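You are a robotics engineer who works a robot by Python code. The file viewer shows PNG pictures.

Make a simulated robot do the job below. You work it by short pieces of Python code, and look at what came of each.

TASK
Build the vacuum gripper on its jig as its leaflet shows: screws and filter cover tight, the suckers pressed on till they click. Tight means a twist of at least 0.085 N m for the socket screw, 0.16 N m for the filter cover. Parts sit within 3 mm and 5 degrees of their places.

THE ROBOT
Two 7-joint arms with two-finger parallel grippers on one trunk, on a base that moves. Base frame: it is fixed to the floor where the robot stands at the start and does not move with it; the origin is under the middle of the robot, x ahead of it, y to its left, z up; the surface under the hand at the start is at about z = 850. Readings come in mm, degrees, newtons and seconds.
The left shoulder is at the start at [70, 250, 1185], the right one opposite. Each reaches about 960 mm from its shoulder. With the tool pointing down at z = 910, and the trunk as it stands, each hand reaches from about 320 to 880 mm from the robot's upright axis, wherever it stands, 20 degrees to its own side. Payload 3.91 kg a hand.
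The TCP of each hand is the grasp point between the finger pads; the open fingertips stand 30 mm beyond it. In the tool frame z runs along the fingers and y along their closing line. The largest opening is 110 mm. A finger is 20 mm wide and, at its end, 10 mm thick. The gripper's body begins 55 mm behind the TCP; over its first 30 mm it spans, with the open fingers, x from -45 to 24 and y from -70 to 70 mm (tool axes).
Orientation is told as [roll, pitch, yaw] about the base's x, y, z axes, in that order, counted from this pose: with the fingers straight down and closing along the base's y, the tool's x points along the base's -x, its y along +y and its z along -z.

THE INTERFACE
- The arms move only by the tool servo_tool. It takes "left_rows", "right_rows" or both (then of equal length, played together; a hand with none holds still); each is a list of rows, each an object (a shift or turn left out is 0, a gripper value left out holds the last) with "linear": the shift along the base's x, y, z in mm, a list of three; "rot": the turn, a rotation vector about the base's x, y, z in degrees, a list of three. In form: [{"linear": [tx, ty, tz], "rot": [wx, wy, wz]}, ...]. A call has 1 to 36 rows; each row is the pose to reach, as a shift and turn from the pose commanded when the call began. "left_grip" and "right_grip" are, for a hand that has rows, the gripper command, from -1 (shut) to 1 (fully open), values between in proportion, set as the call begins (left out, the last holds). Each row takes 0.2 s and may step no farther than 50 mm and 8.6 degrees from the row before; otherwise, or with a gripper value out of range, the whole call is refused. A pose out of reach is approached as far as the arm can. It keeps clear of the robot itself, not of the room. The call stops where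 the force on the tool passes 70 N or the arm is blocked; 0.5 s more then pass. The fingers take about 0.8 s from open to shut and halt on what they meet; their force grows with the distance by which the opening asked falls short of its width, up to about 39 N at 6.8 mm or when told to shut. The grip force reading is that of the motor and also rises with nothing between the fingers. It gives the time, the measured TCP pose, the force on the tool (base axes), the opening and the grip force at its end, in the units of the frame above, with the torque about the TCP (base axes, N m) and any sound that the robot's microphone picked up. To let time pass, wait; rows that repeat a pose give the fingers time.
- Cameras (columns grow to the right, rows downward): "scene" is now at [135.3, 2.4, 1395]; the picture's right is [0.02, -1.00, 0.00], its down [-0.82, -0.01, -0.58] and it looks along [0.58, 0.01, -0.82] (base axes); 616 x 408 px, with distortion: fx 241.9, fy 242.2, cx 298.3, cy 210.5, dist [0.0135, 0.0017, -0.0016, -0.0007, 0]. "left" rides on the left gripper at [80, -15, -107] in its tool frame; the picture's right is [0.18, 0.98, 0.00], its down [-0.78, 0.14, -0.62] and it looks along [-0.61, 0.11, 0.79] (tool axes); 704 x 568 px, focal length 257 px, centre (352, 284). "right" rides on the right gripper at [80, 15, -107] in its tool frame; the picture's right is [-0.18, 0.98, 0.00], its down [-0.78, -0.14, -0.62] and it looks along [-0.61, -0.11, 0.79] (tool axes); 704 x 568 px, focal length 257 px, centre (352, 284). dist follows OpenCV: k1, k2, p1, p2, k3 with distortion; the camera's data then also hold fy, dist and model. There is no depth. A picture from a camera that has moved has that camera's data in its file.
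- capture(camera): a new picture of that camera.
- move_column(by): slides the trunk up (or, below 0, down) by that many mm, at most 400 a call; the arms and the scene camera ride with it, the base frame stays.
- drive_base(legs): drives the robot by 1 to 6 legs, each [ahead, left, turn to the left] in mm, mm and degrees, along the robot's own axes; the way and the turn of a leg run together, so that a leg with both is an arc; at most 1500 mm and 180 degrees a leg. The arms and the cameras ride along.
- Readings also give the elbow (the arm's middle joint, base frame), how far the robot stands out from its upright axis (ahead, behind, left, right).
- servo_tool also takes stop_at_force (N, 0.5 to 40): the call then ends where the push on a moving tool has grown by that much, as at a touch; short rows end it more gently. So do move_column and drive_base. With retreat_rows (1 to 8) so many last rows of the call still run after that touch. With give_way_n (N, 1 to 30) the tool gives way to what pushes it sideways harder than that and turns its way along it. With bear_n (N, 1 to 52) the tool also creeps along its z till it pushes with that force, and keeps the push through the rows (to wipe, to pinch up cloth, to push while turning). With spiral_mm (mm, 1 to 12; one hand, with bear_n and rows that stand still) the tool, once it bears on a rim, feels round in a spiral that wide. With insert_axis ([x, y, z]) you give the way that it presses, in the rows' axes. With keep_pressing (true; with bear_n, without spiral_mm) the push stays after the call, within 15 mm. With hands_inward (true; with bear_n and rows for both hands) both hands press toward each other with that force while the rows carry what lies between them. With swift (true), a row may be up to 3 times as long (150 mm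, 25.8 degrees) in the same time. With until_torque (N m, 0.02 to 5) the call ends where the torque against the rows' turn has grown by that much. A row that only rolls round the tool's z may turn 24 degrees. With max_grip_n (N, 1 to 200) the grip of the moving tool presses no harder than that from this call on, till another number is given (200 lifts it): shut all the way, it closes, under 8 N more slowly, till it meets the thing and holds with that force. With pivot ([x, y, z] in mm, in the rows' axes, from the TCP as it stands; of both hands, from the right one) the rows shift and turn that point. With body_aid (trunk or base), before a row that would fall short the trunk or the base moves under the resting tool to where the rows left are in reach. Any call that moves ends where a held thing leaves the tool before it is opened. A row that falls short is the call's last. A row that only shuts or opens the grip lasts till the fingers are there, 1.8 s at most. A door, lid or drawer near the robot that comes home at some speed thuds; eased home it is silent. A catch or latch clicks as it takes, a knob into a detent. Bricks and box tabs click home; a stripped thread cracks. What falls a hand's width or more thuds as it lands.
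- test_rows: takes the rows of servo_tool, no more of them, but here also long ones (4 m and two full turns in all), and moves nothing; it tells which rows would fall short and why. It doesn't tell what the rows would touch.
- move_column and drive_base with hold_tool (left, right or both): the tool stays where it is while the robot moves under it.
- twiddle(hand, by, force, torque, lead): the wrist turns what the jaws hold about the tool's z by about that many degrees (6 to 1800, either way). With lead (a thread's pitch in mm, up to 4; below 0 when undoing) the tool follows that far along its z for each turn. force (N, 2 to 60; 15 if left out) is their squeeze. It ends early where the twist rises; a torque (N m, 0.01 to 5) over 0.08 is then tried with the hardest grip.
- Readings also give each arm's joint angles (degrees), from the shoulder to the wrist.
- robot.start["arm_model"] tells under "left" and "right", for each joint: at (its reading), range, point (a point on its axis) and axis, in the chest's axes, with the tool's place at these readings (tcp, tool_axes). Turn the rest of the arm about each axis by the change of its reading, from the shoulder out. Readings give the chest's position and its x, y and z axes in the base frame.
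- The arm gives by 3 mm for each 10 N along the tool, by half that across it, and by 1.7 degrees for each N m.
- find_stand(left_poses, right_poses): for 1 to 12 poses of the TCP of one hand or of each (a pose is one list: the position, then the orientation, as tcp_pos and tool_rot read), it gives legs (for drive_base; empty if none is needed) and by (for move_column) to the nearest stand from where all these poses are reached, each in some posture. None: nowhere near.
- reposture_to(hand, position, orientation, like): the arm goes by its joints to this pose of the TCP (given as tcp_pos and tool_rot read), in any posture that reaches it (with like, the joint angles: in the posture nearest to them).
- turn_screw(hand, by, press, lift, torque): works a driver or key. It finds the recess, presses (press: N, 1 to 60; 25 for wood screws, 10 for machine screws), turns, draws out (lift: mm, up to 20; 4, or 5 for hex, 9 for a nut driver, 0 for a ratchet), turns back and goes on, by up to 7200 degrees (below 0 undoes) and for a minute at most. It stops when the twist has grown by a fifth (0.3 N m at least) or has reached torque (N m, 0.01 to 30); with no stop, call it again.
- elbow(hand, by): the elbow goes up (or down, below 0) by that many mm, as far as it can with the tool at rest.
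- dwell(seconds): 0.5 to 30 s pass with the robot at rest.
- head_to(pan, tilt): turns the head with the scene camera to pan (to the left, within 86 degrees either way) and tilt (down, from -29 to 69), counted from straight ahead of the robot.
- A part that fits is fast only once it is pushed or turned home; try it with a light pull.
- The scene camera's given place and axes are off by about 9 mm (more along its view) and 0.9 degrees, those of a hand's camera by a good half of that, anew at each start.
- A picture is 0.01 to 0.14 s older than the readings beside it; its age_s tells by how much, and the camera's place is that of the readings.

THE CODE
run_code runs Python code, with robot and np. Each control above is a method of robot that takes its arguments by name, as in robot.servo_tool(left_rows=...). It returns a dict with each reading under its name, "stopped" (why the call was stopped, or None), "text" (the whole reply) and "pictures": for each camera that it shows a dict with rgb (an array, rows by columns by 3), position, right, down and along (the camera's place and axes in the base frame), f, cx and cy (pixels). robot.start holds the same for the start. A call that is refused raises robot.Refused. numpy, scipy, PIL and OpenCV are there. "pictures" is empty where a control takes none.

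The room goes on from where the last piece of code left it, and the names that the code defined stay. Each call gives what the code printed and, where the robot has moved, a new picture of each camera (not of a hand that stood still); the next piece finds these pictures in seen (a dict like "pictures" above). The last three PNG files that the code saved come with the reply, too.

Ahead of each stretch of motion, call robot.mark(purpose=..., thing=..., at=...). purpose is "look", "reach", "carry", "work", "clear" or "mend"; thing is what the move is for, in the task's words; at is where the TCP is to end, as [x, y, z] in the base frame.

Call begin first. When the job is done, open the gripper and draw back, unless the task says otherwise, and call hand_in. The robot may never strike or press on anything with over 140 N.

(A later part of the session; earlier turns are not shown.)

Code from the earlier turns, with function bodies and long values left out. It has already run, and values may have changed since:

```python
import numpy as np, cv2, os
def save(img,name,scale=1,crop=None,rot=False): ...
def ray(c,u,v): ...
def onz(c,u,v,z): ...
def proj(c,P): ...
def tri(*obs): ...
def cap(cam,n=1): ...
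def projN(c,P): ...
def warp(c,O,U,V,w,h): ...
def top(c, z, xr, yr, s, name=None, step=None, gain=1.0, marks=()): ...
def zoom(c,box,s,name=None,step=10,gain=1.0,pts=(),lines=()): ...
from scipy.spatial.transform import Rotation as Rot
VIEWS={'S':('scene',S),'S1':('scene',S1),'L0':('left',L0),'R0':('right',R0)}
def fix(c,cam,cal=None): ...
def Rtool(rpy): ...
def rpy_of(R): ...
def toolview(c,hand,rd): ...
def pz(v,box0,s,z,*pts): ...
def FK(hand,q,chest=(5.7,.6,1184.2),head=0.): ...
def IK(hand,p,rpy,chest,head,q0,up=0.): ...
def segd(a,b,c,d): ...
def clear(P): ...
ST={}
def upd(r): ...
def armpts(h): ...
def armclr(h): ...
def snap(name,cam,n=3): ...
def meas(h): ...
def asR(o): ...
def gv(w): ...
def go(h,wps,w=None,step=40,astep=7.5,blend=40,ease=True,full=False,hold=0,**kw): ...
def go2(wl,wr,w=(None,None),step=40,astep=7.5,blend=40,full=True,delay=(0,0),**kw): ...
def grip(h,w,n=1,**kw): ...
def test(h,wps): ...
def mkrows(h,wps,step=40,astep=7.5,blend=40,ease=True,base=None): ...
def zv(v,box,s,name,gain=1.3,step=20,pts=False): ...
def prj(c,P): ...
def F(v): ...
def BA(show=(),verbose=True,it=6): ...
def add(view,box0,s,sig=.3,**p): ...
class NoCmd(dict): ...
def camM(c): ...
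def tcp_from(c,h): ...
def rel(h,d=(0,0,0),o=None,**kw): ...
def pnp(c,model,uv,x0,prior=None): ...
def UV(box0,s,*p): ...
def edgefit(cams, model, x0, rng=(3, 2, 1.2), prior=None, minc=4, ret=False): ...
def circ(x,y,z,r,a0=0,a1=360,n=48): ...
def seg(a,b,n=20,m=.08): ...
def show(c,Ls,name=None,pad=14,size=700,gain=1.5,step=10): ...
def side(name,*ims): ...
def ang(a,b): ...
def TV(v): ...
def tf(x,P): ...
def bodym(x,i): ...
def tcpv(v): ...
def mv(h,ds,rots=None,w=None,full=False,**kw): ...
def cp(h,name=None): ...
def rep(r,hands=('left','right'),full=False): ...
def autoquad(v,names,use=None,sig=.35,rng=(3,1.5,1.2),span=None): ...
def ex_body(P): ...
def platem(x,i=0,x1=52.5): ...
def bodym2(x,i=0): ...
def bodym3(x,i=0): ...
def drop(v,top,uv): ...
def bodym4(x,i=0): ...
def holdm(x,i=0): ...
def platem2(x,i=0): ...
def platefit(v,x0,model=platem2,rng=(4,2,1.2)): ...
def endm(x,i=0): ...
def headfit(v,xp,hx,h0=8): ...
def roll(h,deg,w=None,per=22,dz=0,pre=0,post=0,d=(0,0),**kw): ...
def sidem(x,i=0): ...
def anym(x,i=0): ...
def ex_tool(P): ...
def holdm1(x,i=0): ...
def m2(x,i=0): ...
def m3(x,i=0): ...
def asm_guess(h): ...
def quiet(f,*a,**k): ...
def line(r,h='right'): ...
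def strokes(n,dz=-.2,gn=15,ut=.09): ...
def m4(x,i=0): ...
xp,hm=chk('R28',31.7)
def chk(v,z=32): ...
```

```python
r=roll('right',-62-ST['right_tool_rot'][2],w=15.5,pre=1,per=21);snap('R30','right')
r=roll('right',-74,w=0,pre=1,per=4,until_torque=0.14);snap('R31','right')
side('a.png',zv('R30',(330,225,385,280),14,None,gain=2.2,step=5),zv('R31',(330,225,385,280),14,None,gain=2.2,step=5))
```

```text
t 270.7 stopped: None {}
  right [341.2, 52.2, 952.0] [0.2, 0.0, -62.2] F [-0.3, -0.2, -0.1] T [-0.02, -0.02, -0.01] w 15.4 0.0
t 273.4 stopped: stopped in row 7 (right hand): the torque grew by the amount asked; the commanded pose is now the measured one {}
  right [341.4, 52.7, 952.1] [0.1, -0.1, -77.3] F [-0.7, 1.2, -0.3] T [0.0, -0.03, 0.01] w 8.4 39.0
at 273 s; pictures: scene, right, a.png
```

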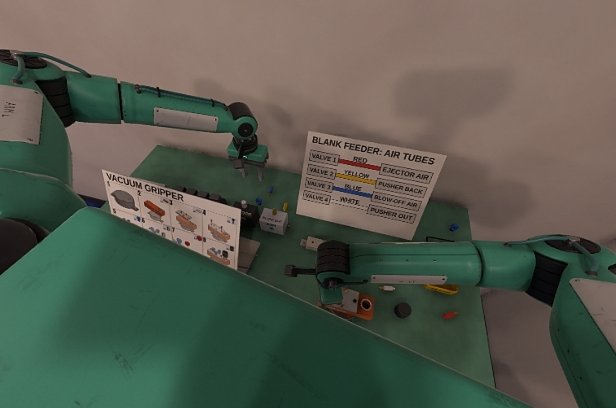

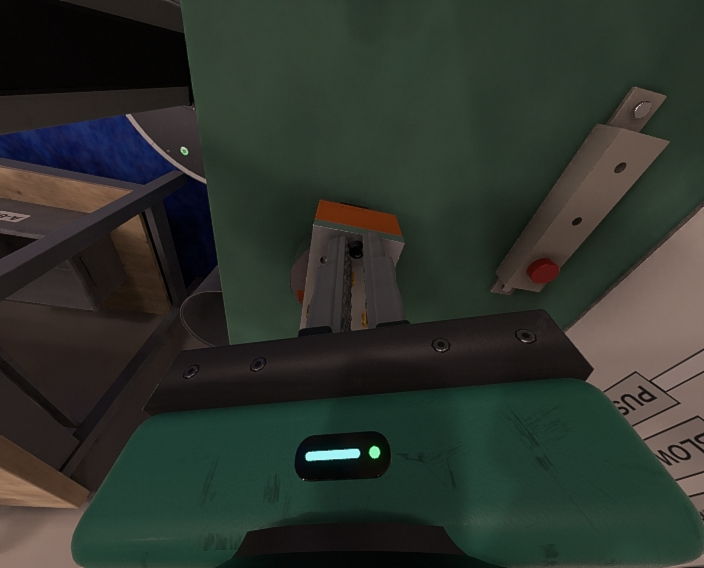

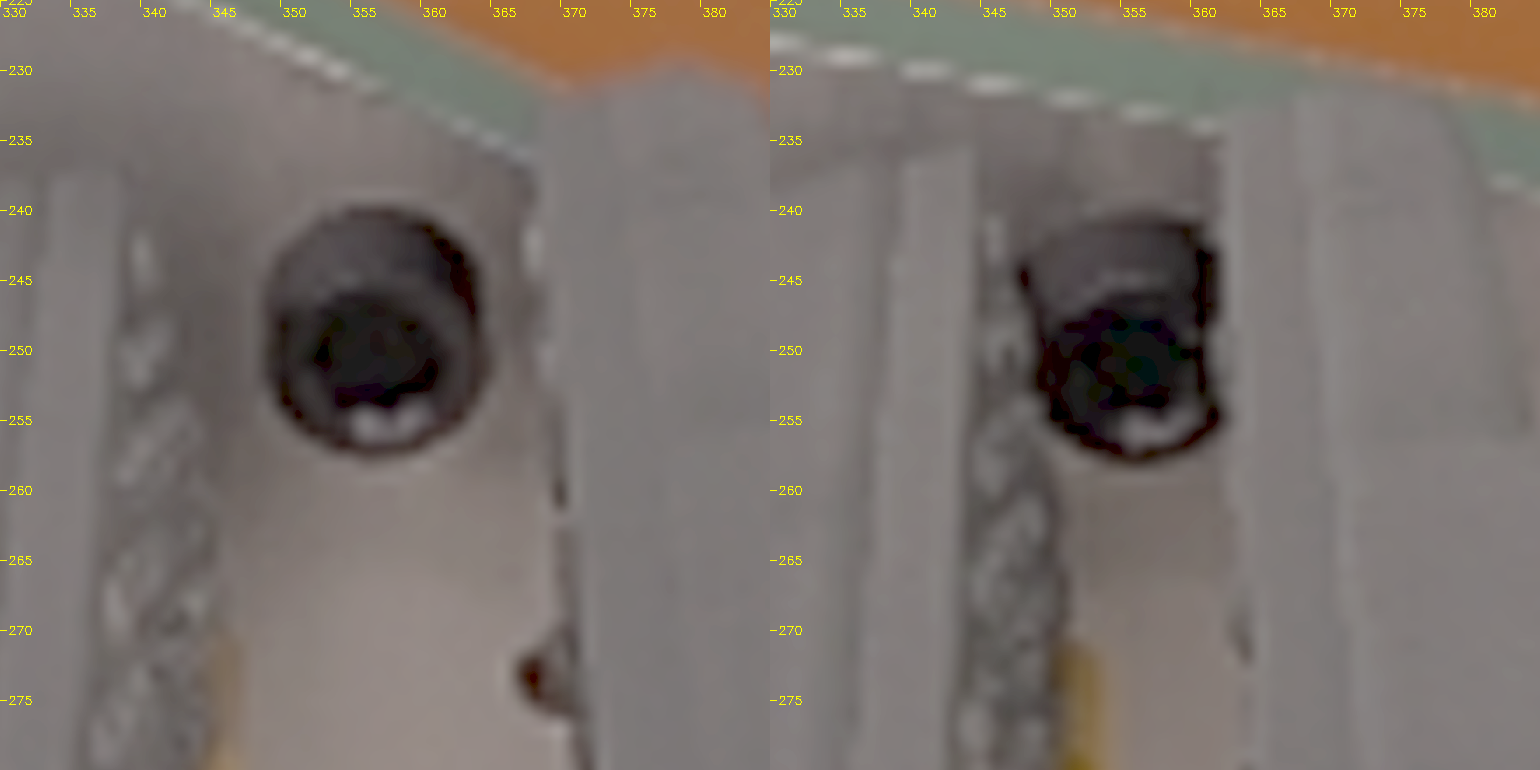

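```python
def tz(h='right',n=5):
    T=[robot.dwell(seconds=.5) for i in range(n)];upd(T[-1]);a=[t[h+'_ft_torque'][2] for t in T];print('Tz',a,'mean %.3f'%np.mean(a))
r=roll('right',-8,per=4);tz()
```

```text
t 274.1 stopped: None {}
  right [341.4, 52.6, 952.1] [0.1, -0.1, -85.0] F [-0.7, -0.4, 0.6] T [-0.03, -0.02, 0.11] w 8.5 39.0
Tz [0.09, 0.02, 0.02, 0.04, 0.03] mean 0.040
at 277 s; pictures: scene, right
```

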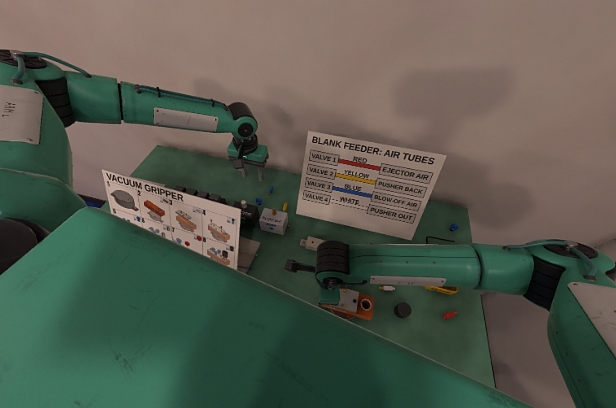

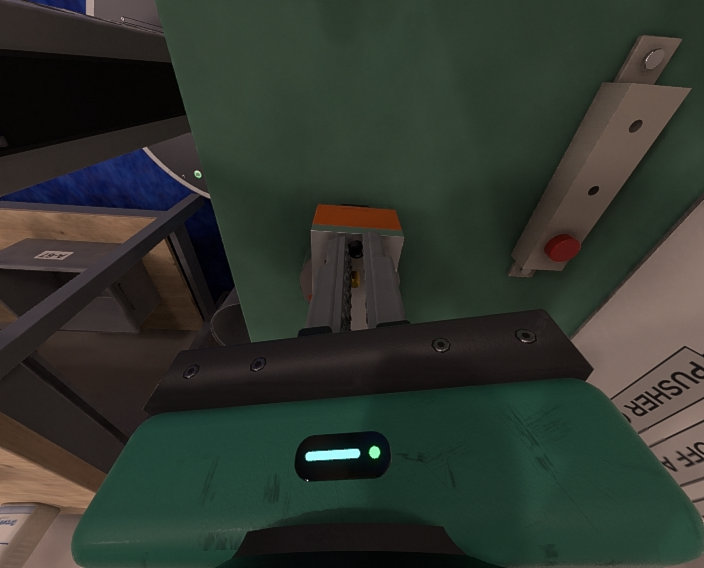

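```python
snap('R32','right',6)
r=roll('right',-45,per=3,until_torque=0.18);snap('R33','right',6)
def headtop(v):
    c=TV(v);a=np.radians(rpy_of(tcp_from(VIEWS[v][1],'right')[1])[2]+99)
    U=np.array([-np.sin(a),np.cos(a),0])/50;V=np.array([-np.cos(a),-np.sin(a),0])/50
    im=warp(c,np.array([-.7,-.25,25.2])-300*U-300*V,U,V,600,600).astype(float).mean(2)
    return np.repeat(np.clip(im*7,0,255).astype(np.uint8)[...,None],3,2)
side('a.png',headtop('R31'),headtop('R32'),headtop('R33'))
```

```text
t 280.3 stopped: None {}
  right [340.5, 53.1, 952.4] [0.1, -0.1, -129.8] F [1.6, 1.6, 1.8] T [0.03, -0.04, 0.15] w 8.2 39.1
at 280 s; pictures: scene, right, a.png
```

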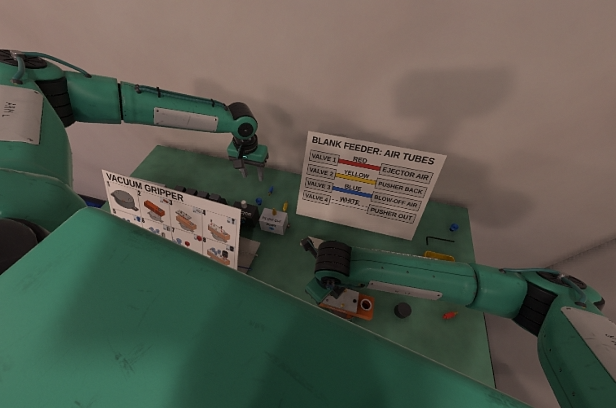

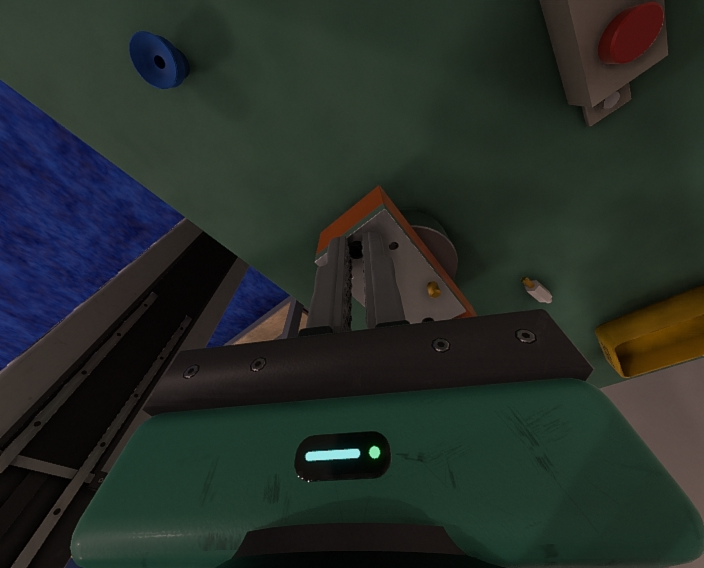

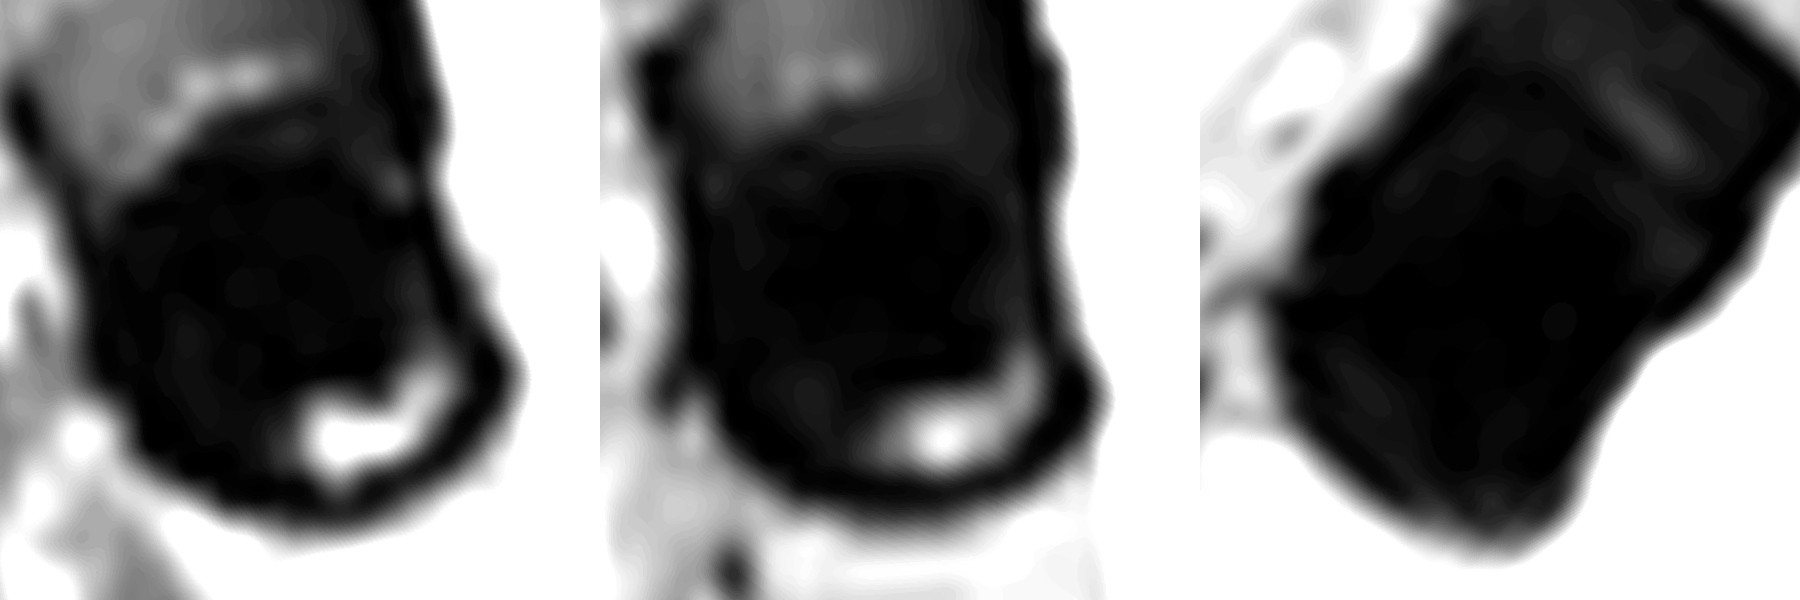

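```python
robot.mark(purpose="clear",thing="second socket screw",at=[350,20,1000])
r=grip('right',20);snap('R34','right');chk('R34')
p,R=meas('right')
r=go('right',[(p+[0,0,25],None),(p+[0,0,45],-120),([370,-10,1005],-60)],step=30,blend=12,full=True);snap('R35','right',5)
def allm(x,i=0): return [tf(x,L) for L in [seg([52.5,-28,0],[-52.5,-28,0],40),seg([52.5,28,0],[-40,28,0],40),seg([52.5,-28,0],[52.5,28,0]),seg([-52.5,-28,0],[-52.5,10,0]),circ(29.5,18,0,2.8,n=20),circ(29.5,-18,0,2.8,n=20)]]
xp=platefit('R35',asm_guess('right'),allm,rng=(2.5,1.5,1.2))
side('a.png',show(TV('R35'),allm(xp)+[tf(xp,circ(s*43.5,0,z,4.7)) for s in(1,-1) for z in(-5.5,)],size=1100,step=20,pad=8,gain=1.8))
```

```text
t 280.9 stopped: None {'right_mean force': [0.85, 0.25, 0.42]}
  right [340.8, 53.5, 950.6] [0.1, -0.2, -130.3] F [-0.2, -0.2, 0.4] T [-0.05, 0.0, 0.0] w 20.3 0.1
plate in tool [-37.63  22.17  31.04  -0.08   0.   -30.5 ] 0.07 156 H1 [-75.11  44.25  31.04] H2 [-0.15  0.09 31.04]
head top over plate [ 6.93 -0.    0.15  4.71] 0.07 44 plate z in tool 31.04
t 283.9 stopped: None {}
  right [369.3, -10.9, 1007.2] [-0.1, 0.1, -59.9] F [-0.2, 0.3, 0.1] T [-0.01, 0.0, 0.0] w 20.3 0.0
    q [72.9, 22.0, -107.6, 118.7, -116.1, 77.5, -35.7] elbow [312.3, -368.0, 1287.1] clr 322 [240.0, -150.0]
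plate in tool [ 35.18 -21.09  85.63  -0.24  -0.2   39.91] 0.17 165 H1 [  1.82 -49.    85.48] H2 [68.55  6.82 85.77]
box0 (214, 36) s 5
at 284 s; pictures: scene, right, a.png
```

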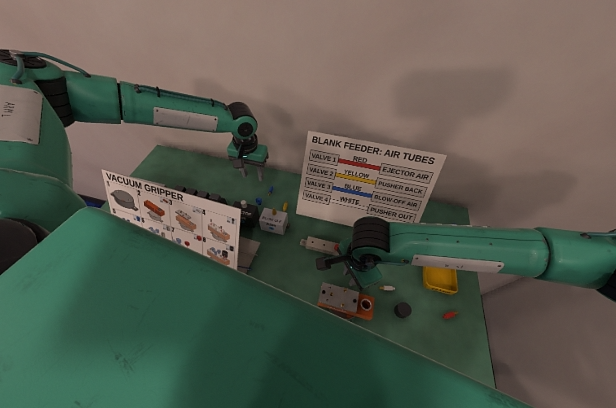

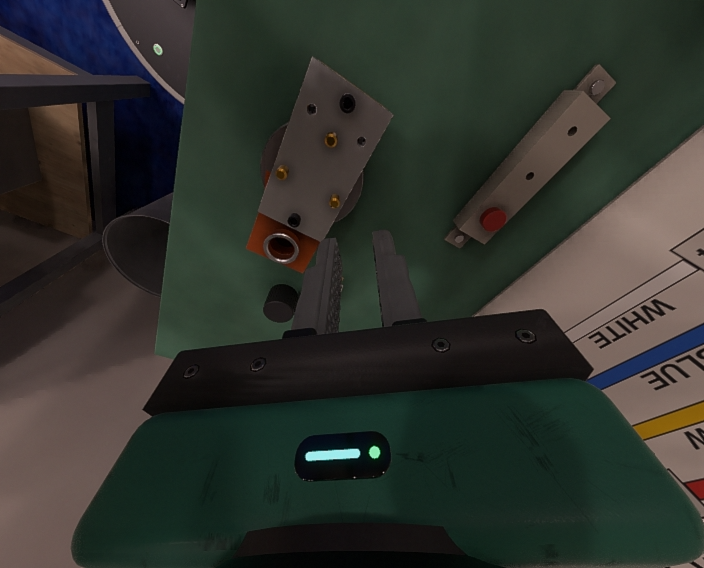

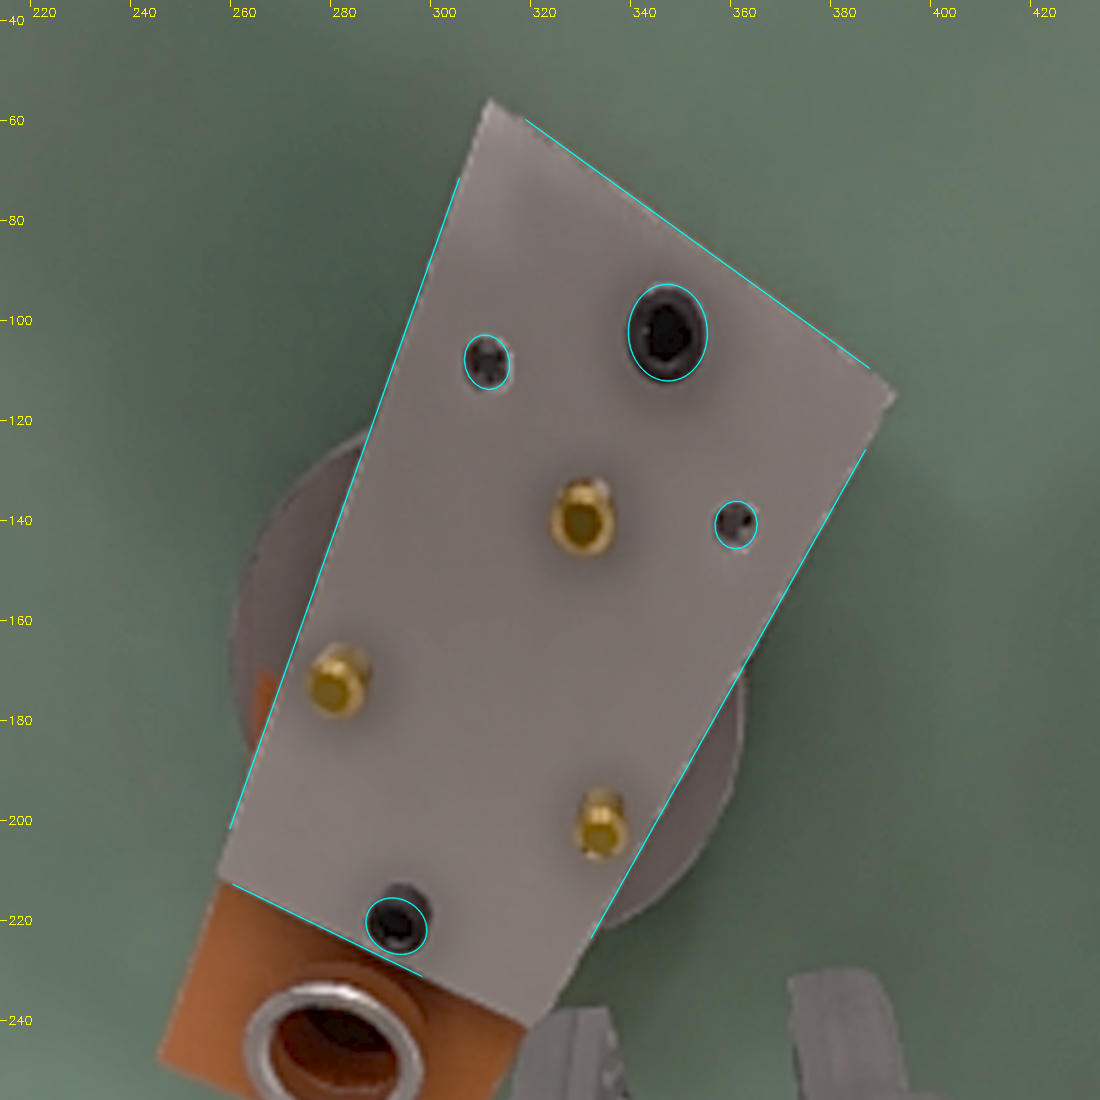

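```python
def plateview(v,x):
    c=TV(v);R=Rot.from_euler('xyz',x[3:6],degrees=True).as_matrix();d=dict(c);d['position']=R.T@(c['position']-x[:3])
    for k in('right','down','along'):d[k]=R.T@c[k]
    return d
def guess(v):
    h=VIEWS[v][0];p,R=tcp_from(VIEWS[v][1],h);Rp=Rtool([0,0,-99.3]);return np.r_[R.T@(np.array([333.2,10.6,921.3])-p),Rot.from_matrix(R.T@Rp).as_euler('xyz',degrees=True)]
m4m=lambda x,i=0:[tf(x,L*[1,-1,1]) for L in m4(np.zeros(6))]
a=37.4
PV={'R35':plateview('R35',xp),'R34':plateview('R34',chk.__globals__['platefit']('R34',[-37.63,22.17,31.04,0,0,-30.5],m4,rng=(1.2,))),
 'R30':plateview('R30',platefit('R30',[-43.5*np.cos(np.radians(a)),-43.5*np.sin(np.radians(a)),31.3,0,0,a],m4m,rng=(1.5,1.2))),
 'R18':plateview('R18',platefit('R18',[-43.76,9.94,33,0,0,166.66],endm,rng=(1.5,1.2))),'R19':plateview('R19',platefit('R19',[32.35,27.28,32.37,0,0,38.7],anym,rng=(1.2,)))}
def cylm(cs,sgn=1):
    def m(x,i):
        d=cs[i]['position'];a=np.degrees(np.arctan2(d[1]-x[1],d[0]-x[0]))
        return [circ(x[0],x[1],-x[2]+.5,x[3],a+95,a+265,20),circ(x[0],x[1],-x[2]+6,x[3],a-85,a+85,20)]
    return m
for hx,vs in((43.5,['R35','R34','R30']),(-43.5,['R35','R18','R19'])):
    cs=[PV[v] for v in vs];print(edgefit(cs,cylm(cs),[hx,0,6.3,4.7],rng=(1.5,1.2)))
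sA=tri((F('R26'),154.5,103),(F('R28'),164,40),(F('R22'),7,181),(F('S'),207.7,262.6));print(sA)
side('a.png',zv('R22',(0,150,60,210),10,None,gain=1.9),zv('R17',(655,85,715,145),10,None,gain=1.9),zv('R14',(630,358,670,398),15,None,gain=1.9))
print(tri((F('R0'),235,260),(F('R14'),654,381),(F('R13'),637,365),(F('R1'),307.5,245.5)))
```

```text
plate in tool [-37.63  22.17  31.04  -0.08   0.   -30.5 ] 0.08 156 H1 [-75.11  44.25  31.04] H2 [-0.15  0.09 31.03]
plate in tool [-35.14 -26.1   31.56   0.52  -0.53  37.56] 0.08 151 H1 [-69.62 -52.61  31.16] H2 [-0.66  0.42 31.97]
plate in tool [-43.86   9.91  33.18   0.06  -0.03 166.71] 0.22 110 H1 [-1.52 -0.09 33.16] H2 [-86.19  19.91  33.2 ]
plate in tool [32.35 27.28 32.35 -0.26 -0.   38.7 ] 0.15 146 H1 [-1.59  0.08 32.35] H2 [66.3  54.48 32.35]
(array([43.1 , -0.05,  6.36,  4.72]), 0.11, 120)
(array([-43.56,   0.04,   6.01,   4.69]), 0.12, 120)
(array([336.47, 195.21, 869.7 ]), [1.49, 0.49, 1.02, 0.48])
(array([ 634.63, -401.38,  869.99]), [0.49, 2.0, 2.04, 0.5])
at 284 s; pictures: a.png
```

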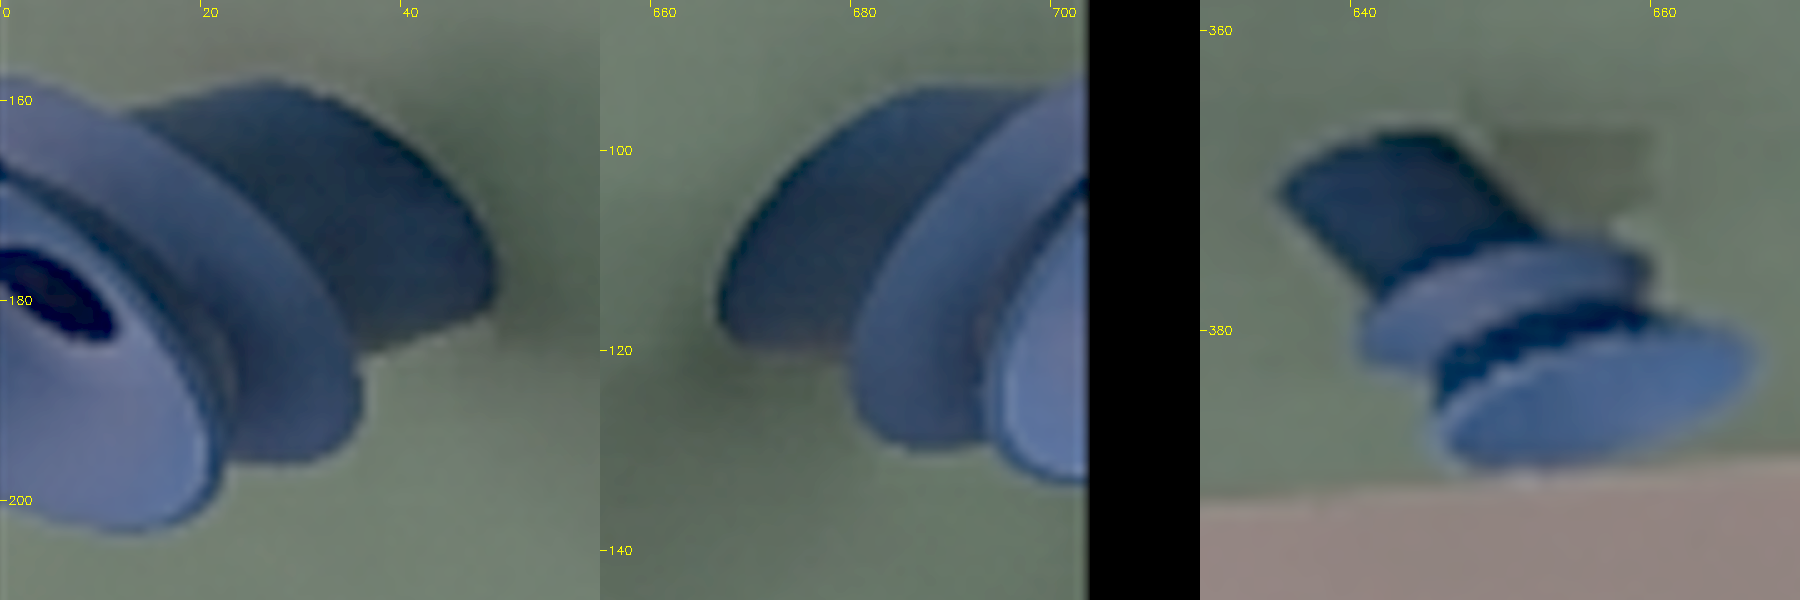

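```python
cs=[F(v) for v in('R26','R28','R29','R33')];print(edgefit(cs,lambda x,i:[circ(x[0],x[1],x[2],x[3],20,200,24)],[336.5,195.2,875,13],prior=[1,1,2,2]))
cs=[F(v) for v in('L0','L2','L10','R0')];ar=[(-80,80),(160,320),(-90,90),(-30,150)]
xs=edgefit(cs,lambda x,i:[circ(*x,*ar[i],24)],[673.3,312,874,13],rng=(2,1.2,1.2));print(xs)
c=F('R14');print([(onz(c,*UV((630,358),15,(a-1200,b))[0],z)) for (a,b),z in(((1592,396),875),((1505,305),865),((1360,175),851))])
wr=[([480,-250,1020],-50),([634.6,-401.4,1000],None),([634.6,-401.4,930],None)]
test('right',wr+[([634.6,-401.4,890],None)])
robot.mark(purpose="reach",thing="suckers",at=[634.6,-401.4,892])
r=go2([([673.3,312,930],-9)],wr,w=(None,46),delay=(7,0),step=32,blend=50)
cp('left','L11');cp('right','R36')
side('a.png',zv('L11',(300,170,400,270),8,None,gain=1.8),zv('R36',(305,170,405,270),8,None,gain=1.8))
```

```text
(array([341.04, 188.19, 888.86,  11.07]), 0.46, 93)
(array([673.22, 311.87, 874.6 ,  11.22]), 0.2, 86)
[array([ 636.67, -404.5 ,  875.  ]), array([ 638.18, -406.55,  865.  ]), array([ 637.  , -406.53,  851.  ])]
17 every row is in reach
t 288.8 stopped: None {}
  left [672.3, 312.1, 930.6] [0.1, 0.0, -8.9] F [0.1, 0.9, 0.1] T [0.04, 0.02, 0.01] w 46.0 0.0
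    q [77.2, 52.2, -115.1, 88.7, 81.0, -54.8, 50.0] elbow [493.6, 559.1, 1339.0] clr 143 [220.0, -120.0]
  right [635.9, -400.6, 929.6] [0.5, 0.0, -49.7] F [0.6, 0.1, 0.2] T [0.01, 0.0, -0.01] w 46.1 0.0
    q [71.1, 25.5, -100.9, 42.6, -87.6, 64.1, -129.7] elbow [296.1, -381.7, 1280.5] clr 153 [300.0, -40.0]
  cam-tcp [673.14 313.02 930.67] [ 0.06 -0.04 -8.77]
  cam-tcp [ 636.37 -399.5   929.36] [  0.3   -0.03 -49.86]
at 289 s; pictures: scene, right, left, a.png
```

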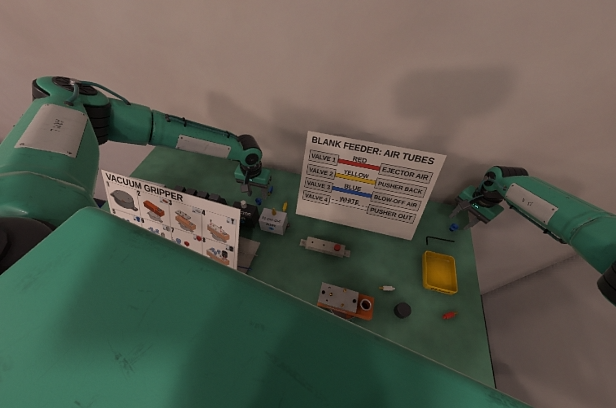

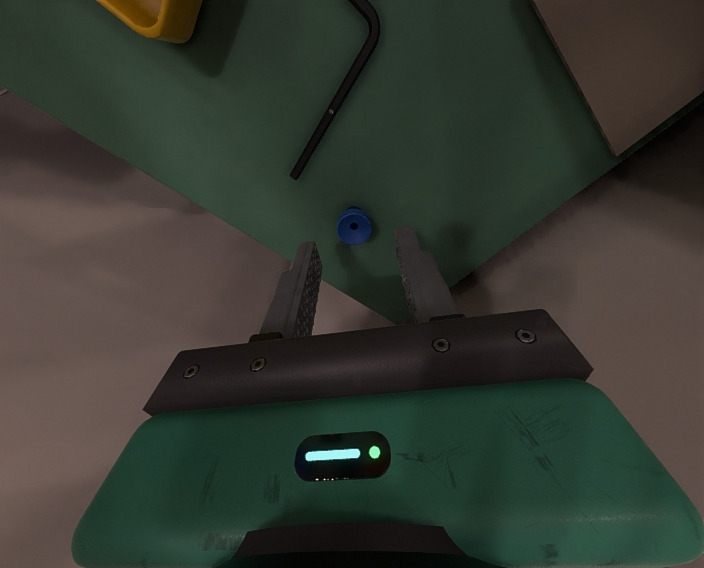

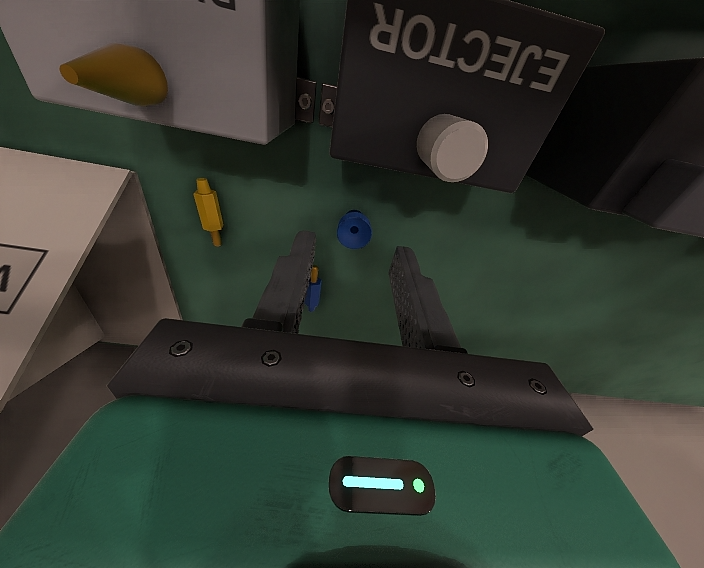

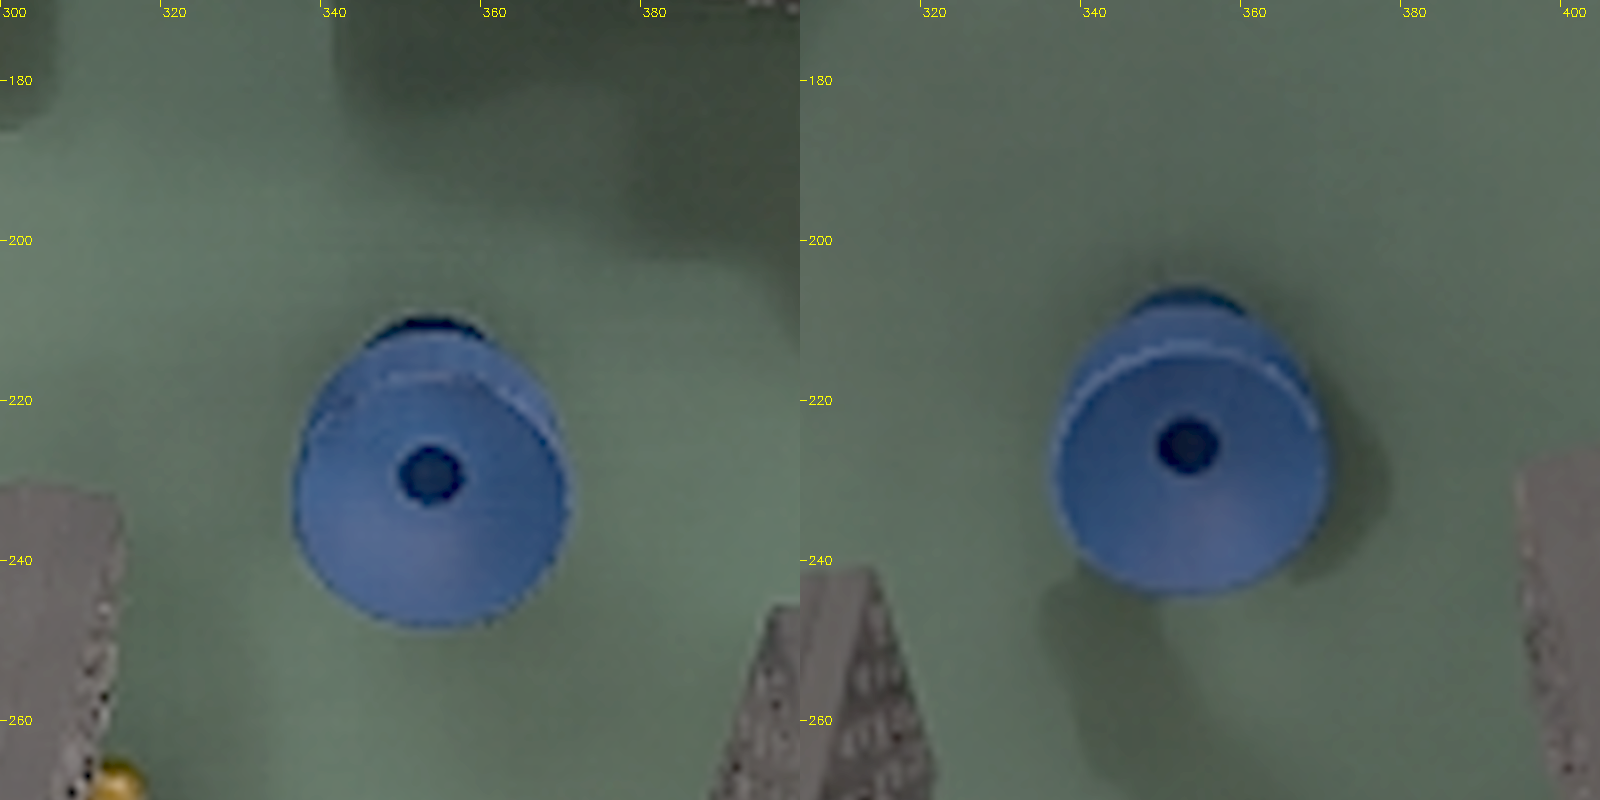

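```python
def rimfit(v,uv,z,r=12,arc=(60,300)):
    c=TV(v);q=onz(c,*uv,z);x,e,n=edgefit([c],lambda x,i:[circ(x[0],x[1],z,x[2],*arc,40)],[q[0],q[1],r],rng=(2.5,1.5,1.2));print(v,'rim',x,e,n);return x
def zt(v): return (tcp_from(VIEWS[v][1],VIEWS[v][0])[0][2]+ST[VIEWS[v][0]+'_tcp_pos'][2])/2
a=rimfit('L11',(354,232.3),zt('L11')-874.5);b=rimfit('R36',(354,228.6),zt('R36')-874.5)
pl,Rl=meas('left');pr,Rr=meas('right')
tl=pl+Rl@[a[0]+.7,a[1],zt('L11')-889];tr=pr+Rr@[b[0]+.7,b[1]+.2,zt('R36')-889];print(tl,tr)
r=go2([(tl,-9)],[(tr,-50)],step=14)
cp('left','L12');cp('right','R37')
a=rimfit('L12',proj(TV('L12'),[-.7,0,14.5]),zt('L12')-874.5,arc=(110,250));b=rimfit('R37',proj(TV('R37'),[-.7,0,14.5]),zt('R37')-874.5,arc=(110,250))
side('a.png',zv('L12',(300,210,400,310),8,None,gain=1.8),zv('R37',(305,210,405,310),8,None,gain=1.8))
```

```text
L11 rim [-1.36 -0.01 11.78] 0.1 40
R36 rim [-0.61 -1.44 11.68] 0.15 40
[672.96 312.06 888.96] [ 635.17 -401.11  889.11]
t 290.3 stopped: None {}
  left [673.0, 313.0, 888.3] [0.1, 0.0, -8.9] F [-1.2, -0.1, 0.5] T [0.02, 0.0, 0.02] w 46.0 0.0
    q [72.7, 49.6, -114.7, 83.7, 80.4, -51.4, 49.0] elbow [494.4, 544.5, 1315.6] clr 121 [220.0, -120.0]
  right [635.2, -402.2, 889.2] [-0.5, 0.1, -50.2] F [-0.6, -0.7, -0.5] T [0.0, -0.02, -0.02] w 46.1 0.0
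    q [67.3, 20.8, -100.3, 33.1, -86.8, 62.4, -133.9] elbow [306.2, -356.3, 1253.4] clr 145 [310.0, -30.0]
  cam-tcp [672.69 313.07 889.38] [ 0.05 -0.12 -8.85]
  cam-tcp [ 635.27 -402.22  888.84] [ -0.53   0.01 -50.4 ]
L12 rim [-0.46 -0.16 11.64] 0.09 40
R37 rim [-0.26  0.28 11.79] 0.06 40
at 290 s; pictures: scene, right, left, a.png
```

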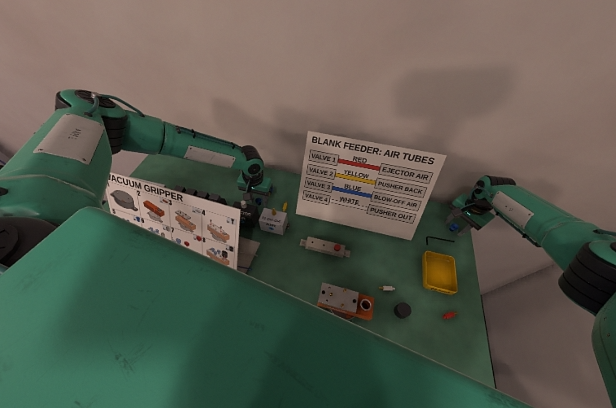

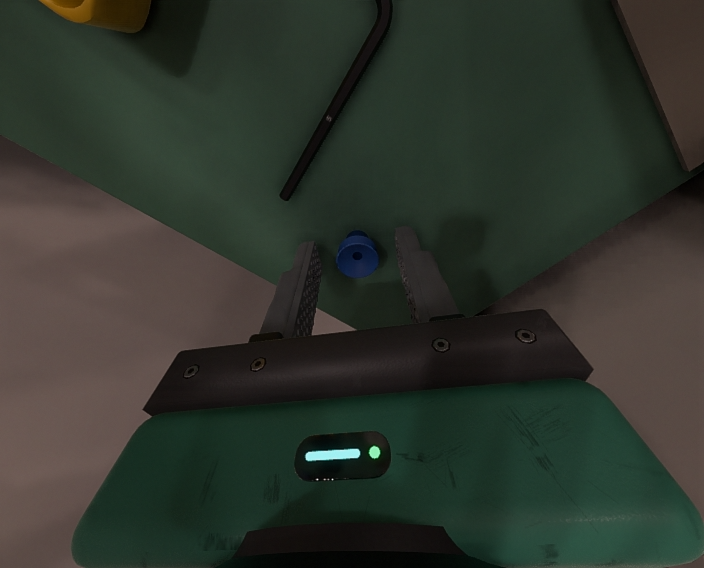

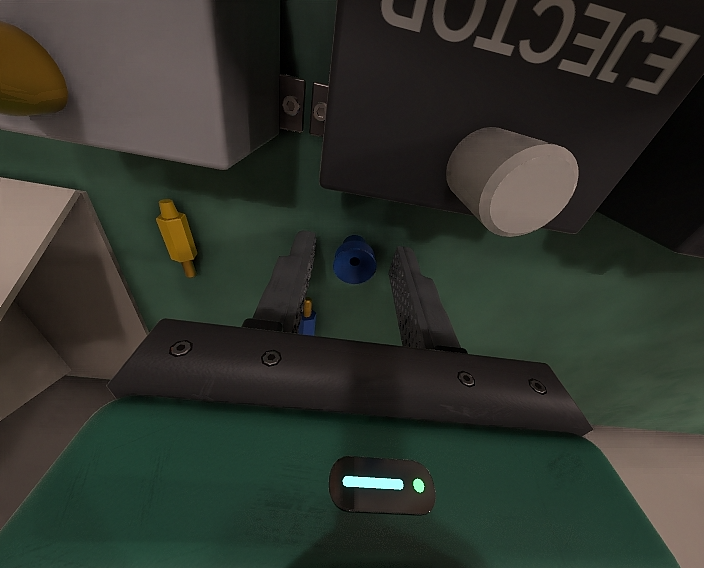

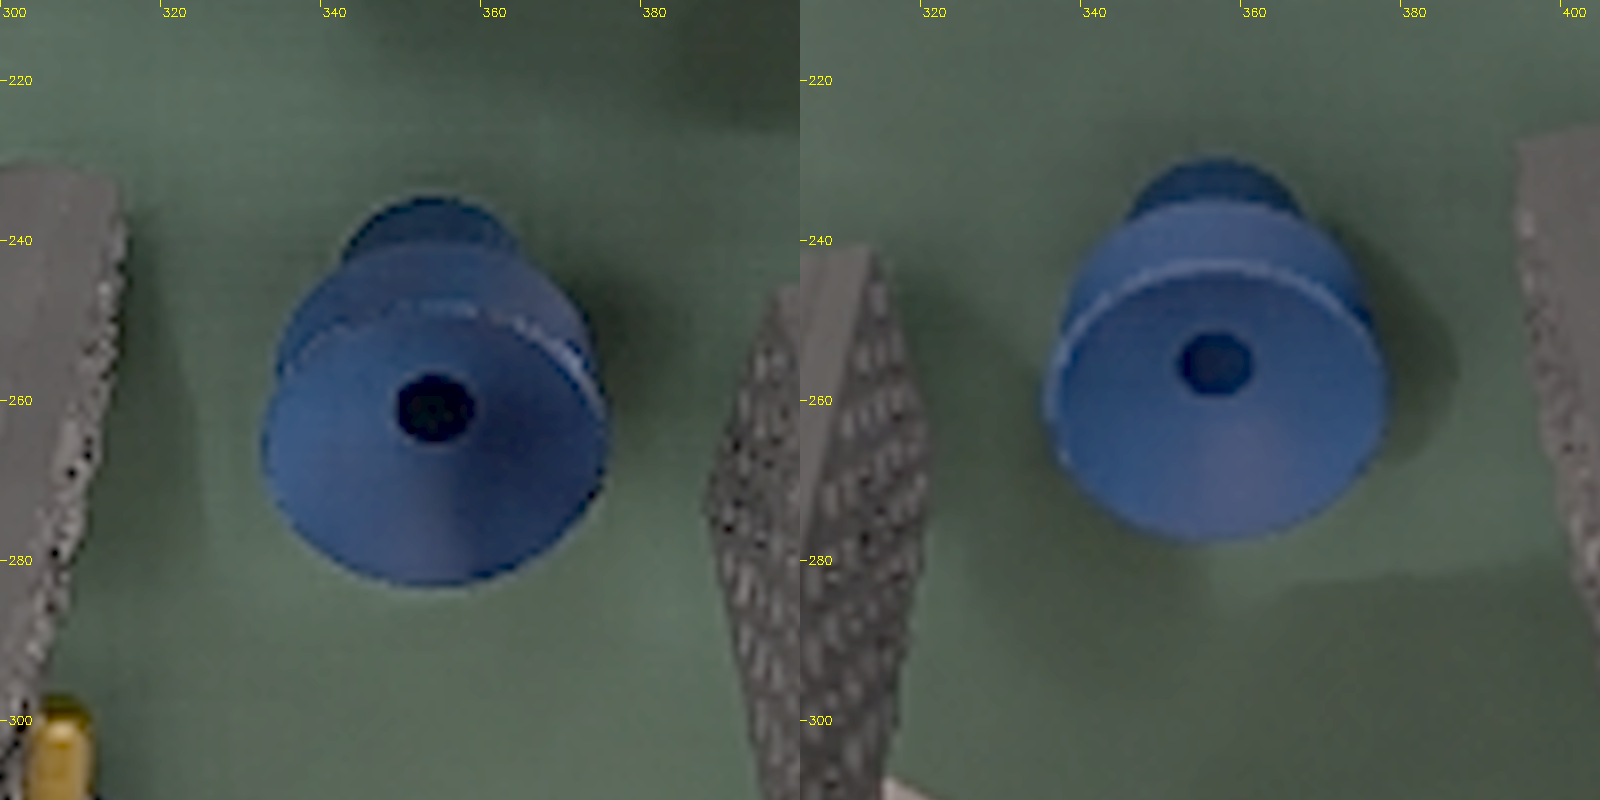

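```python
z0=[{'linear':[0,0,0]}]
r=rep(robot.servo_tool(left_rows=z0,right_rows=z0,left_grip=-1,right_grip=-1))
snap('L13','left');snap('R38','right')
side('a.png',zv('L13',(300,210,400,310),8,None,gain=1.8),zv('R38',(305,210,405,310),8,None,gain=1.8))
assert 18<r['left_grip_width']<26 and 18<r['right_grip_width']<26
ux=np.array([np.cos(np.radians(80.7)),np.sin(np.radians(80.7))]);uy=np.array([ux[1],-ux[0]]);PC=np.array([333.5,10.3])
B1=PC+21.7*ux;B2=PC-13.2*ux+20*uy;B3=PC-13.2*ux-20*uy;print(B1,B2,B3)
robot.mark(purpose="carry",thing="sucker",at=[*B2,959])
r=go2([([673,313,1035],None),([620,215,1045],-9),([450,70,1030],-9),([*B2,1010],-9),([*B2,984],None)],[([635.2,-402.2,1010],None),([480,-310,1020],-30)],step=32,blend=40)
cp('left','L14');cp('right','R39')
zv('L14',(170,130,470,330),5,'b.png',gain=1.8)
```

```text
t 291.2 stopped: None {'left_mean force': [0.01, 0.18, 0.36], 'right_mean force': [0.16, 0.06, 0.32]}
  left [673.4, 312.4, 888.9] [0.1, 0.1, -8.9] F [-0.3, 0.4, 0.5] T [0.01, -0.03, -0.02] w 22.1 39.1
  right [636.7, -402.4, 888.2] [-0.5, 0.1, -50.2] F [-0.3, 1.3, 0.4] T [0.02, -0.04, -0.03] w 22.3 39.0
[337.01  31.71] [351.1   -5.96] [311.63   0.51]
t 296.6 stopped: None {}
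  left [351.2, -6.0, 983.7] [-0.3, -0.2, -9.3] F [0.8, 0.5, -0.3] T [0.01, -0.03, 0.01] w 22.1 38.9
    q [74.1, 11.9, -112.9, 113.9, 63.7, -73.5, 117.3] elbow [541.4, 289.8, 1288.4] clr 166 [300.0, -90.0]
  right [479.4, -309.2, 1021.5] [0.2, 0.1, -29.9] F [0.1, -0.6, -0.3] T [0.02, -0.03, -0.01] w 22.3 38.6
    q [82.1, 48.5, -108.0, 99.0, -99.6, 67.1, -114.5] elbow [186.3, -491.1, 1361.0] clr 265 [290.0, -50.0]
  cam-tcp [351.27  -4.49 984.19] [-0.28 -0.05 -9.32]
  cam-tcp [ 477.51 -309.06 1022.37] [  0.17  -0.01 -29.94]
at 297 s; pictures: scene, right, left, a.png, b.png
```

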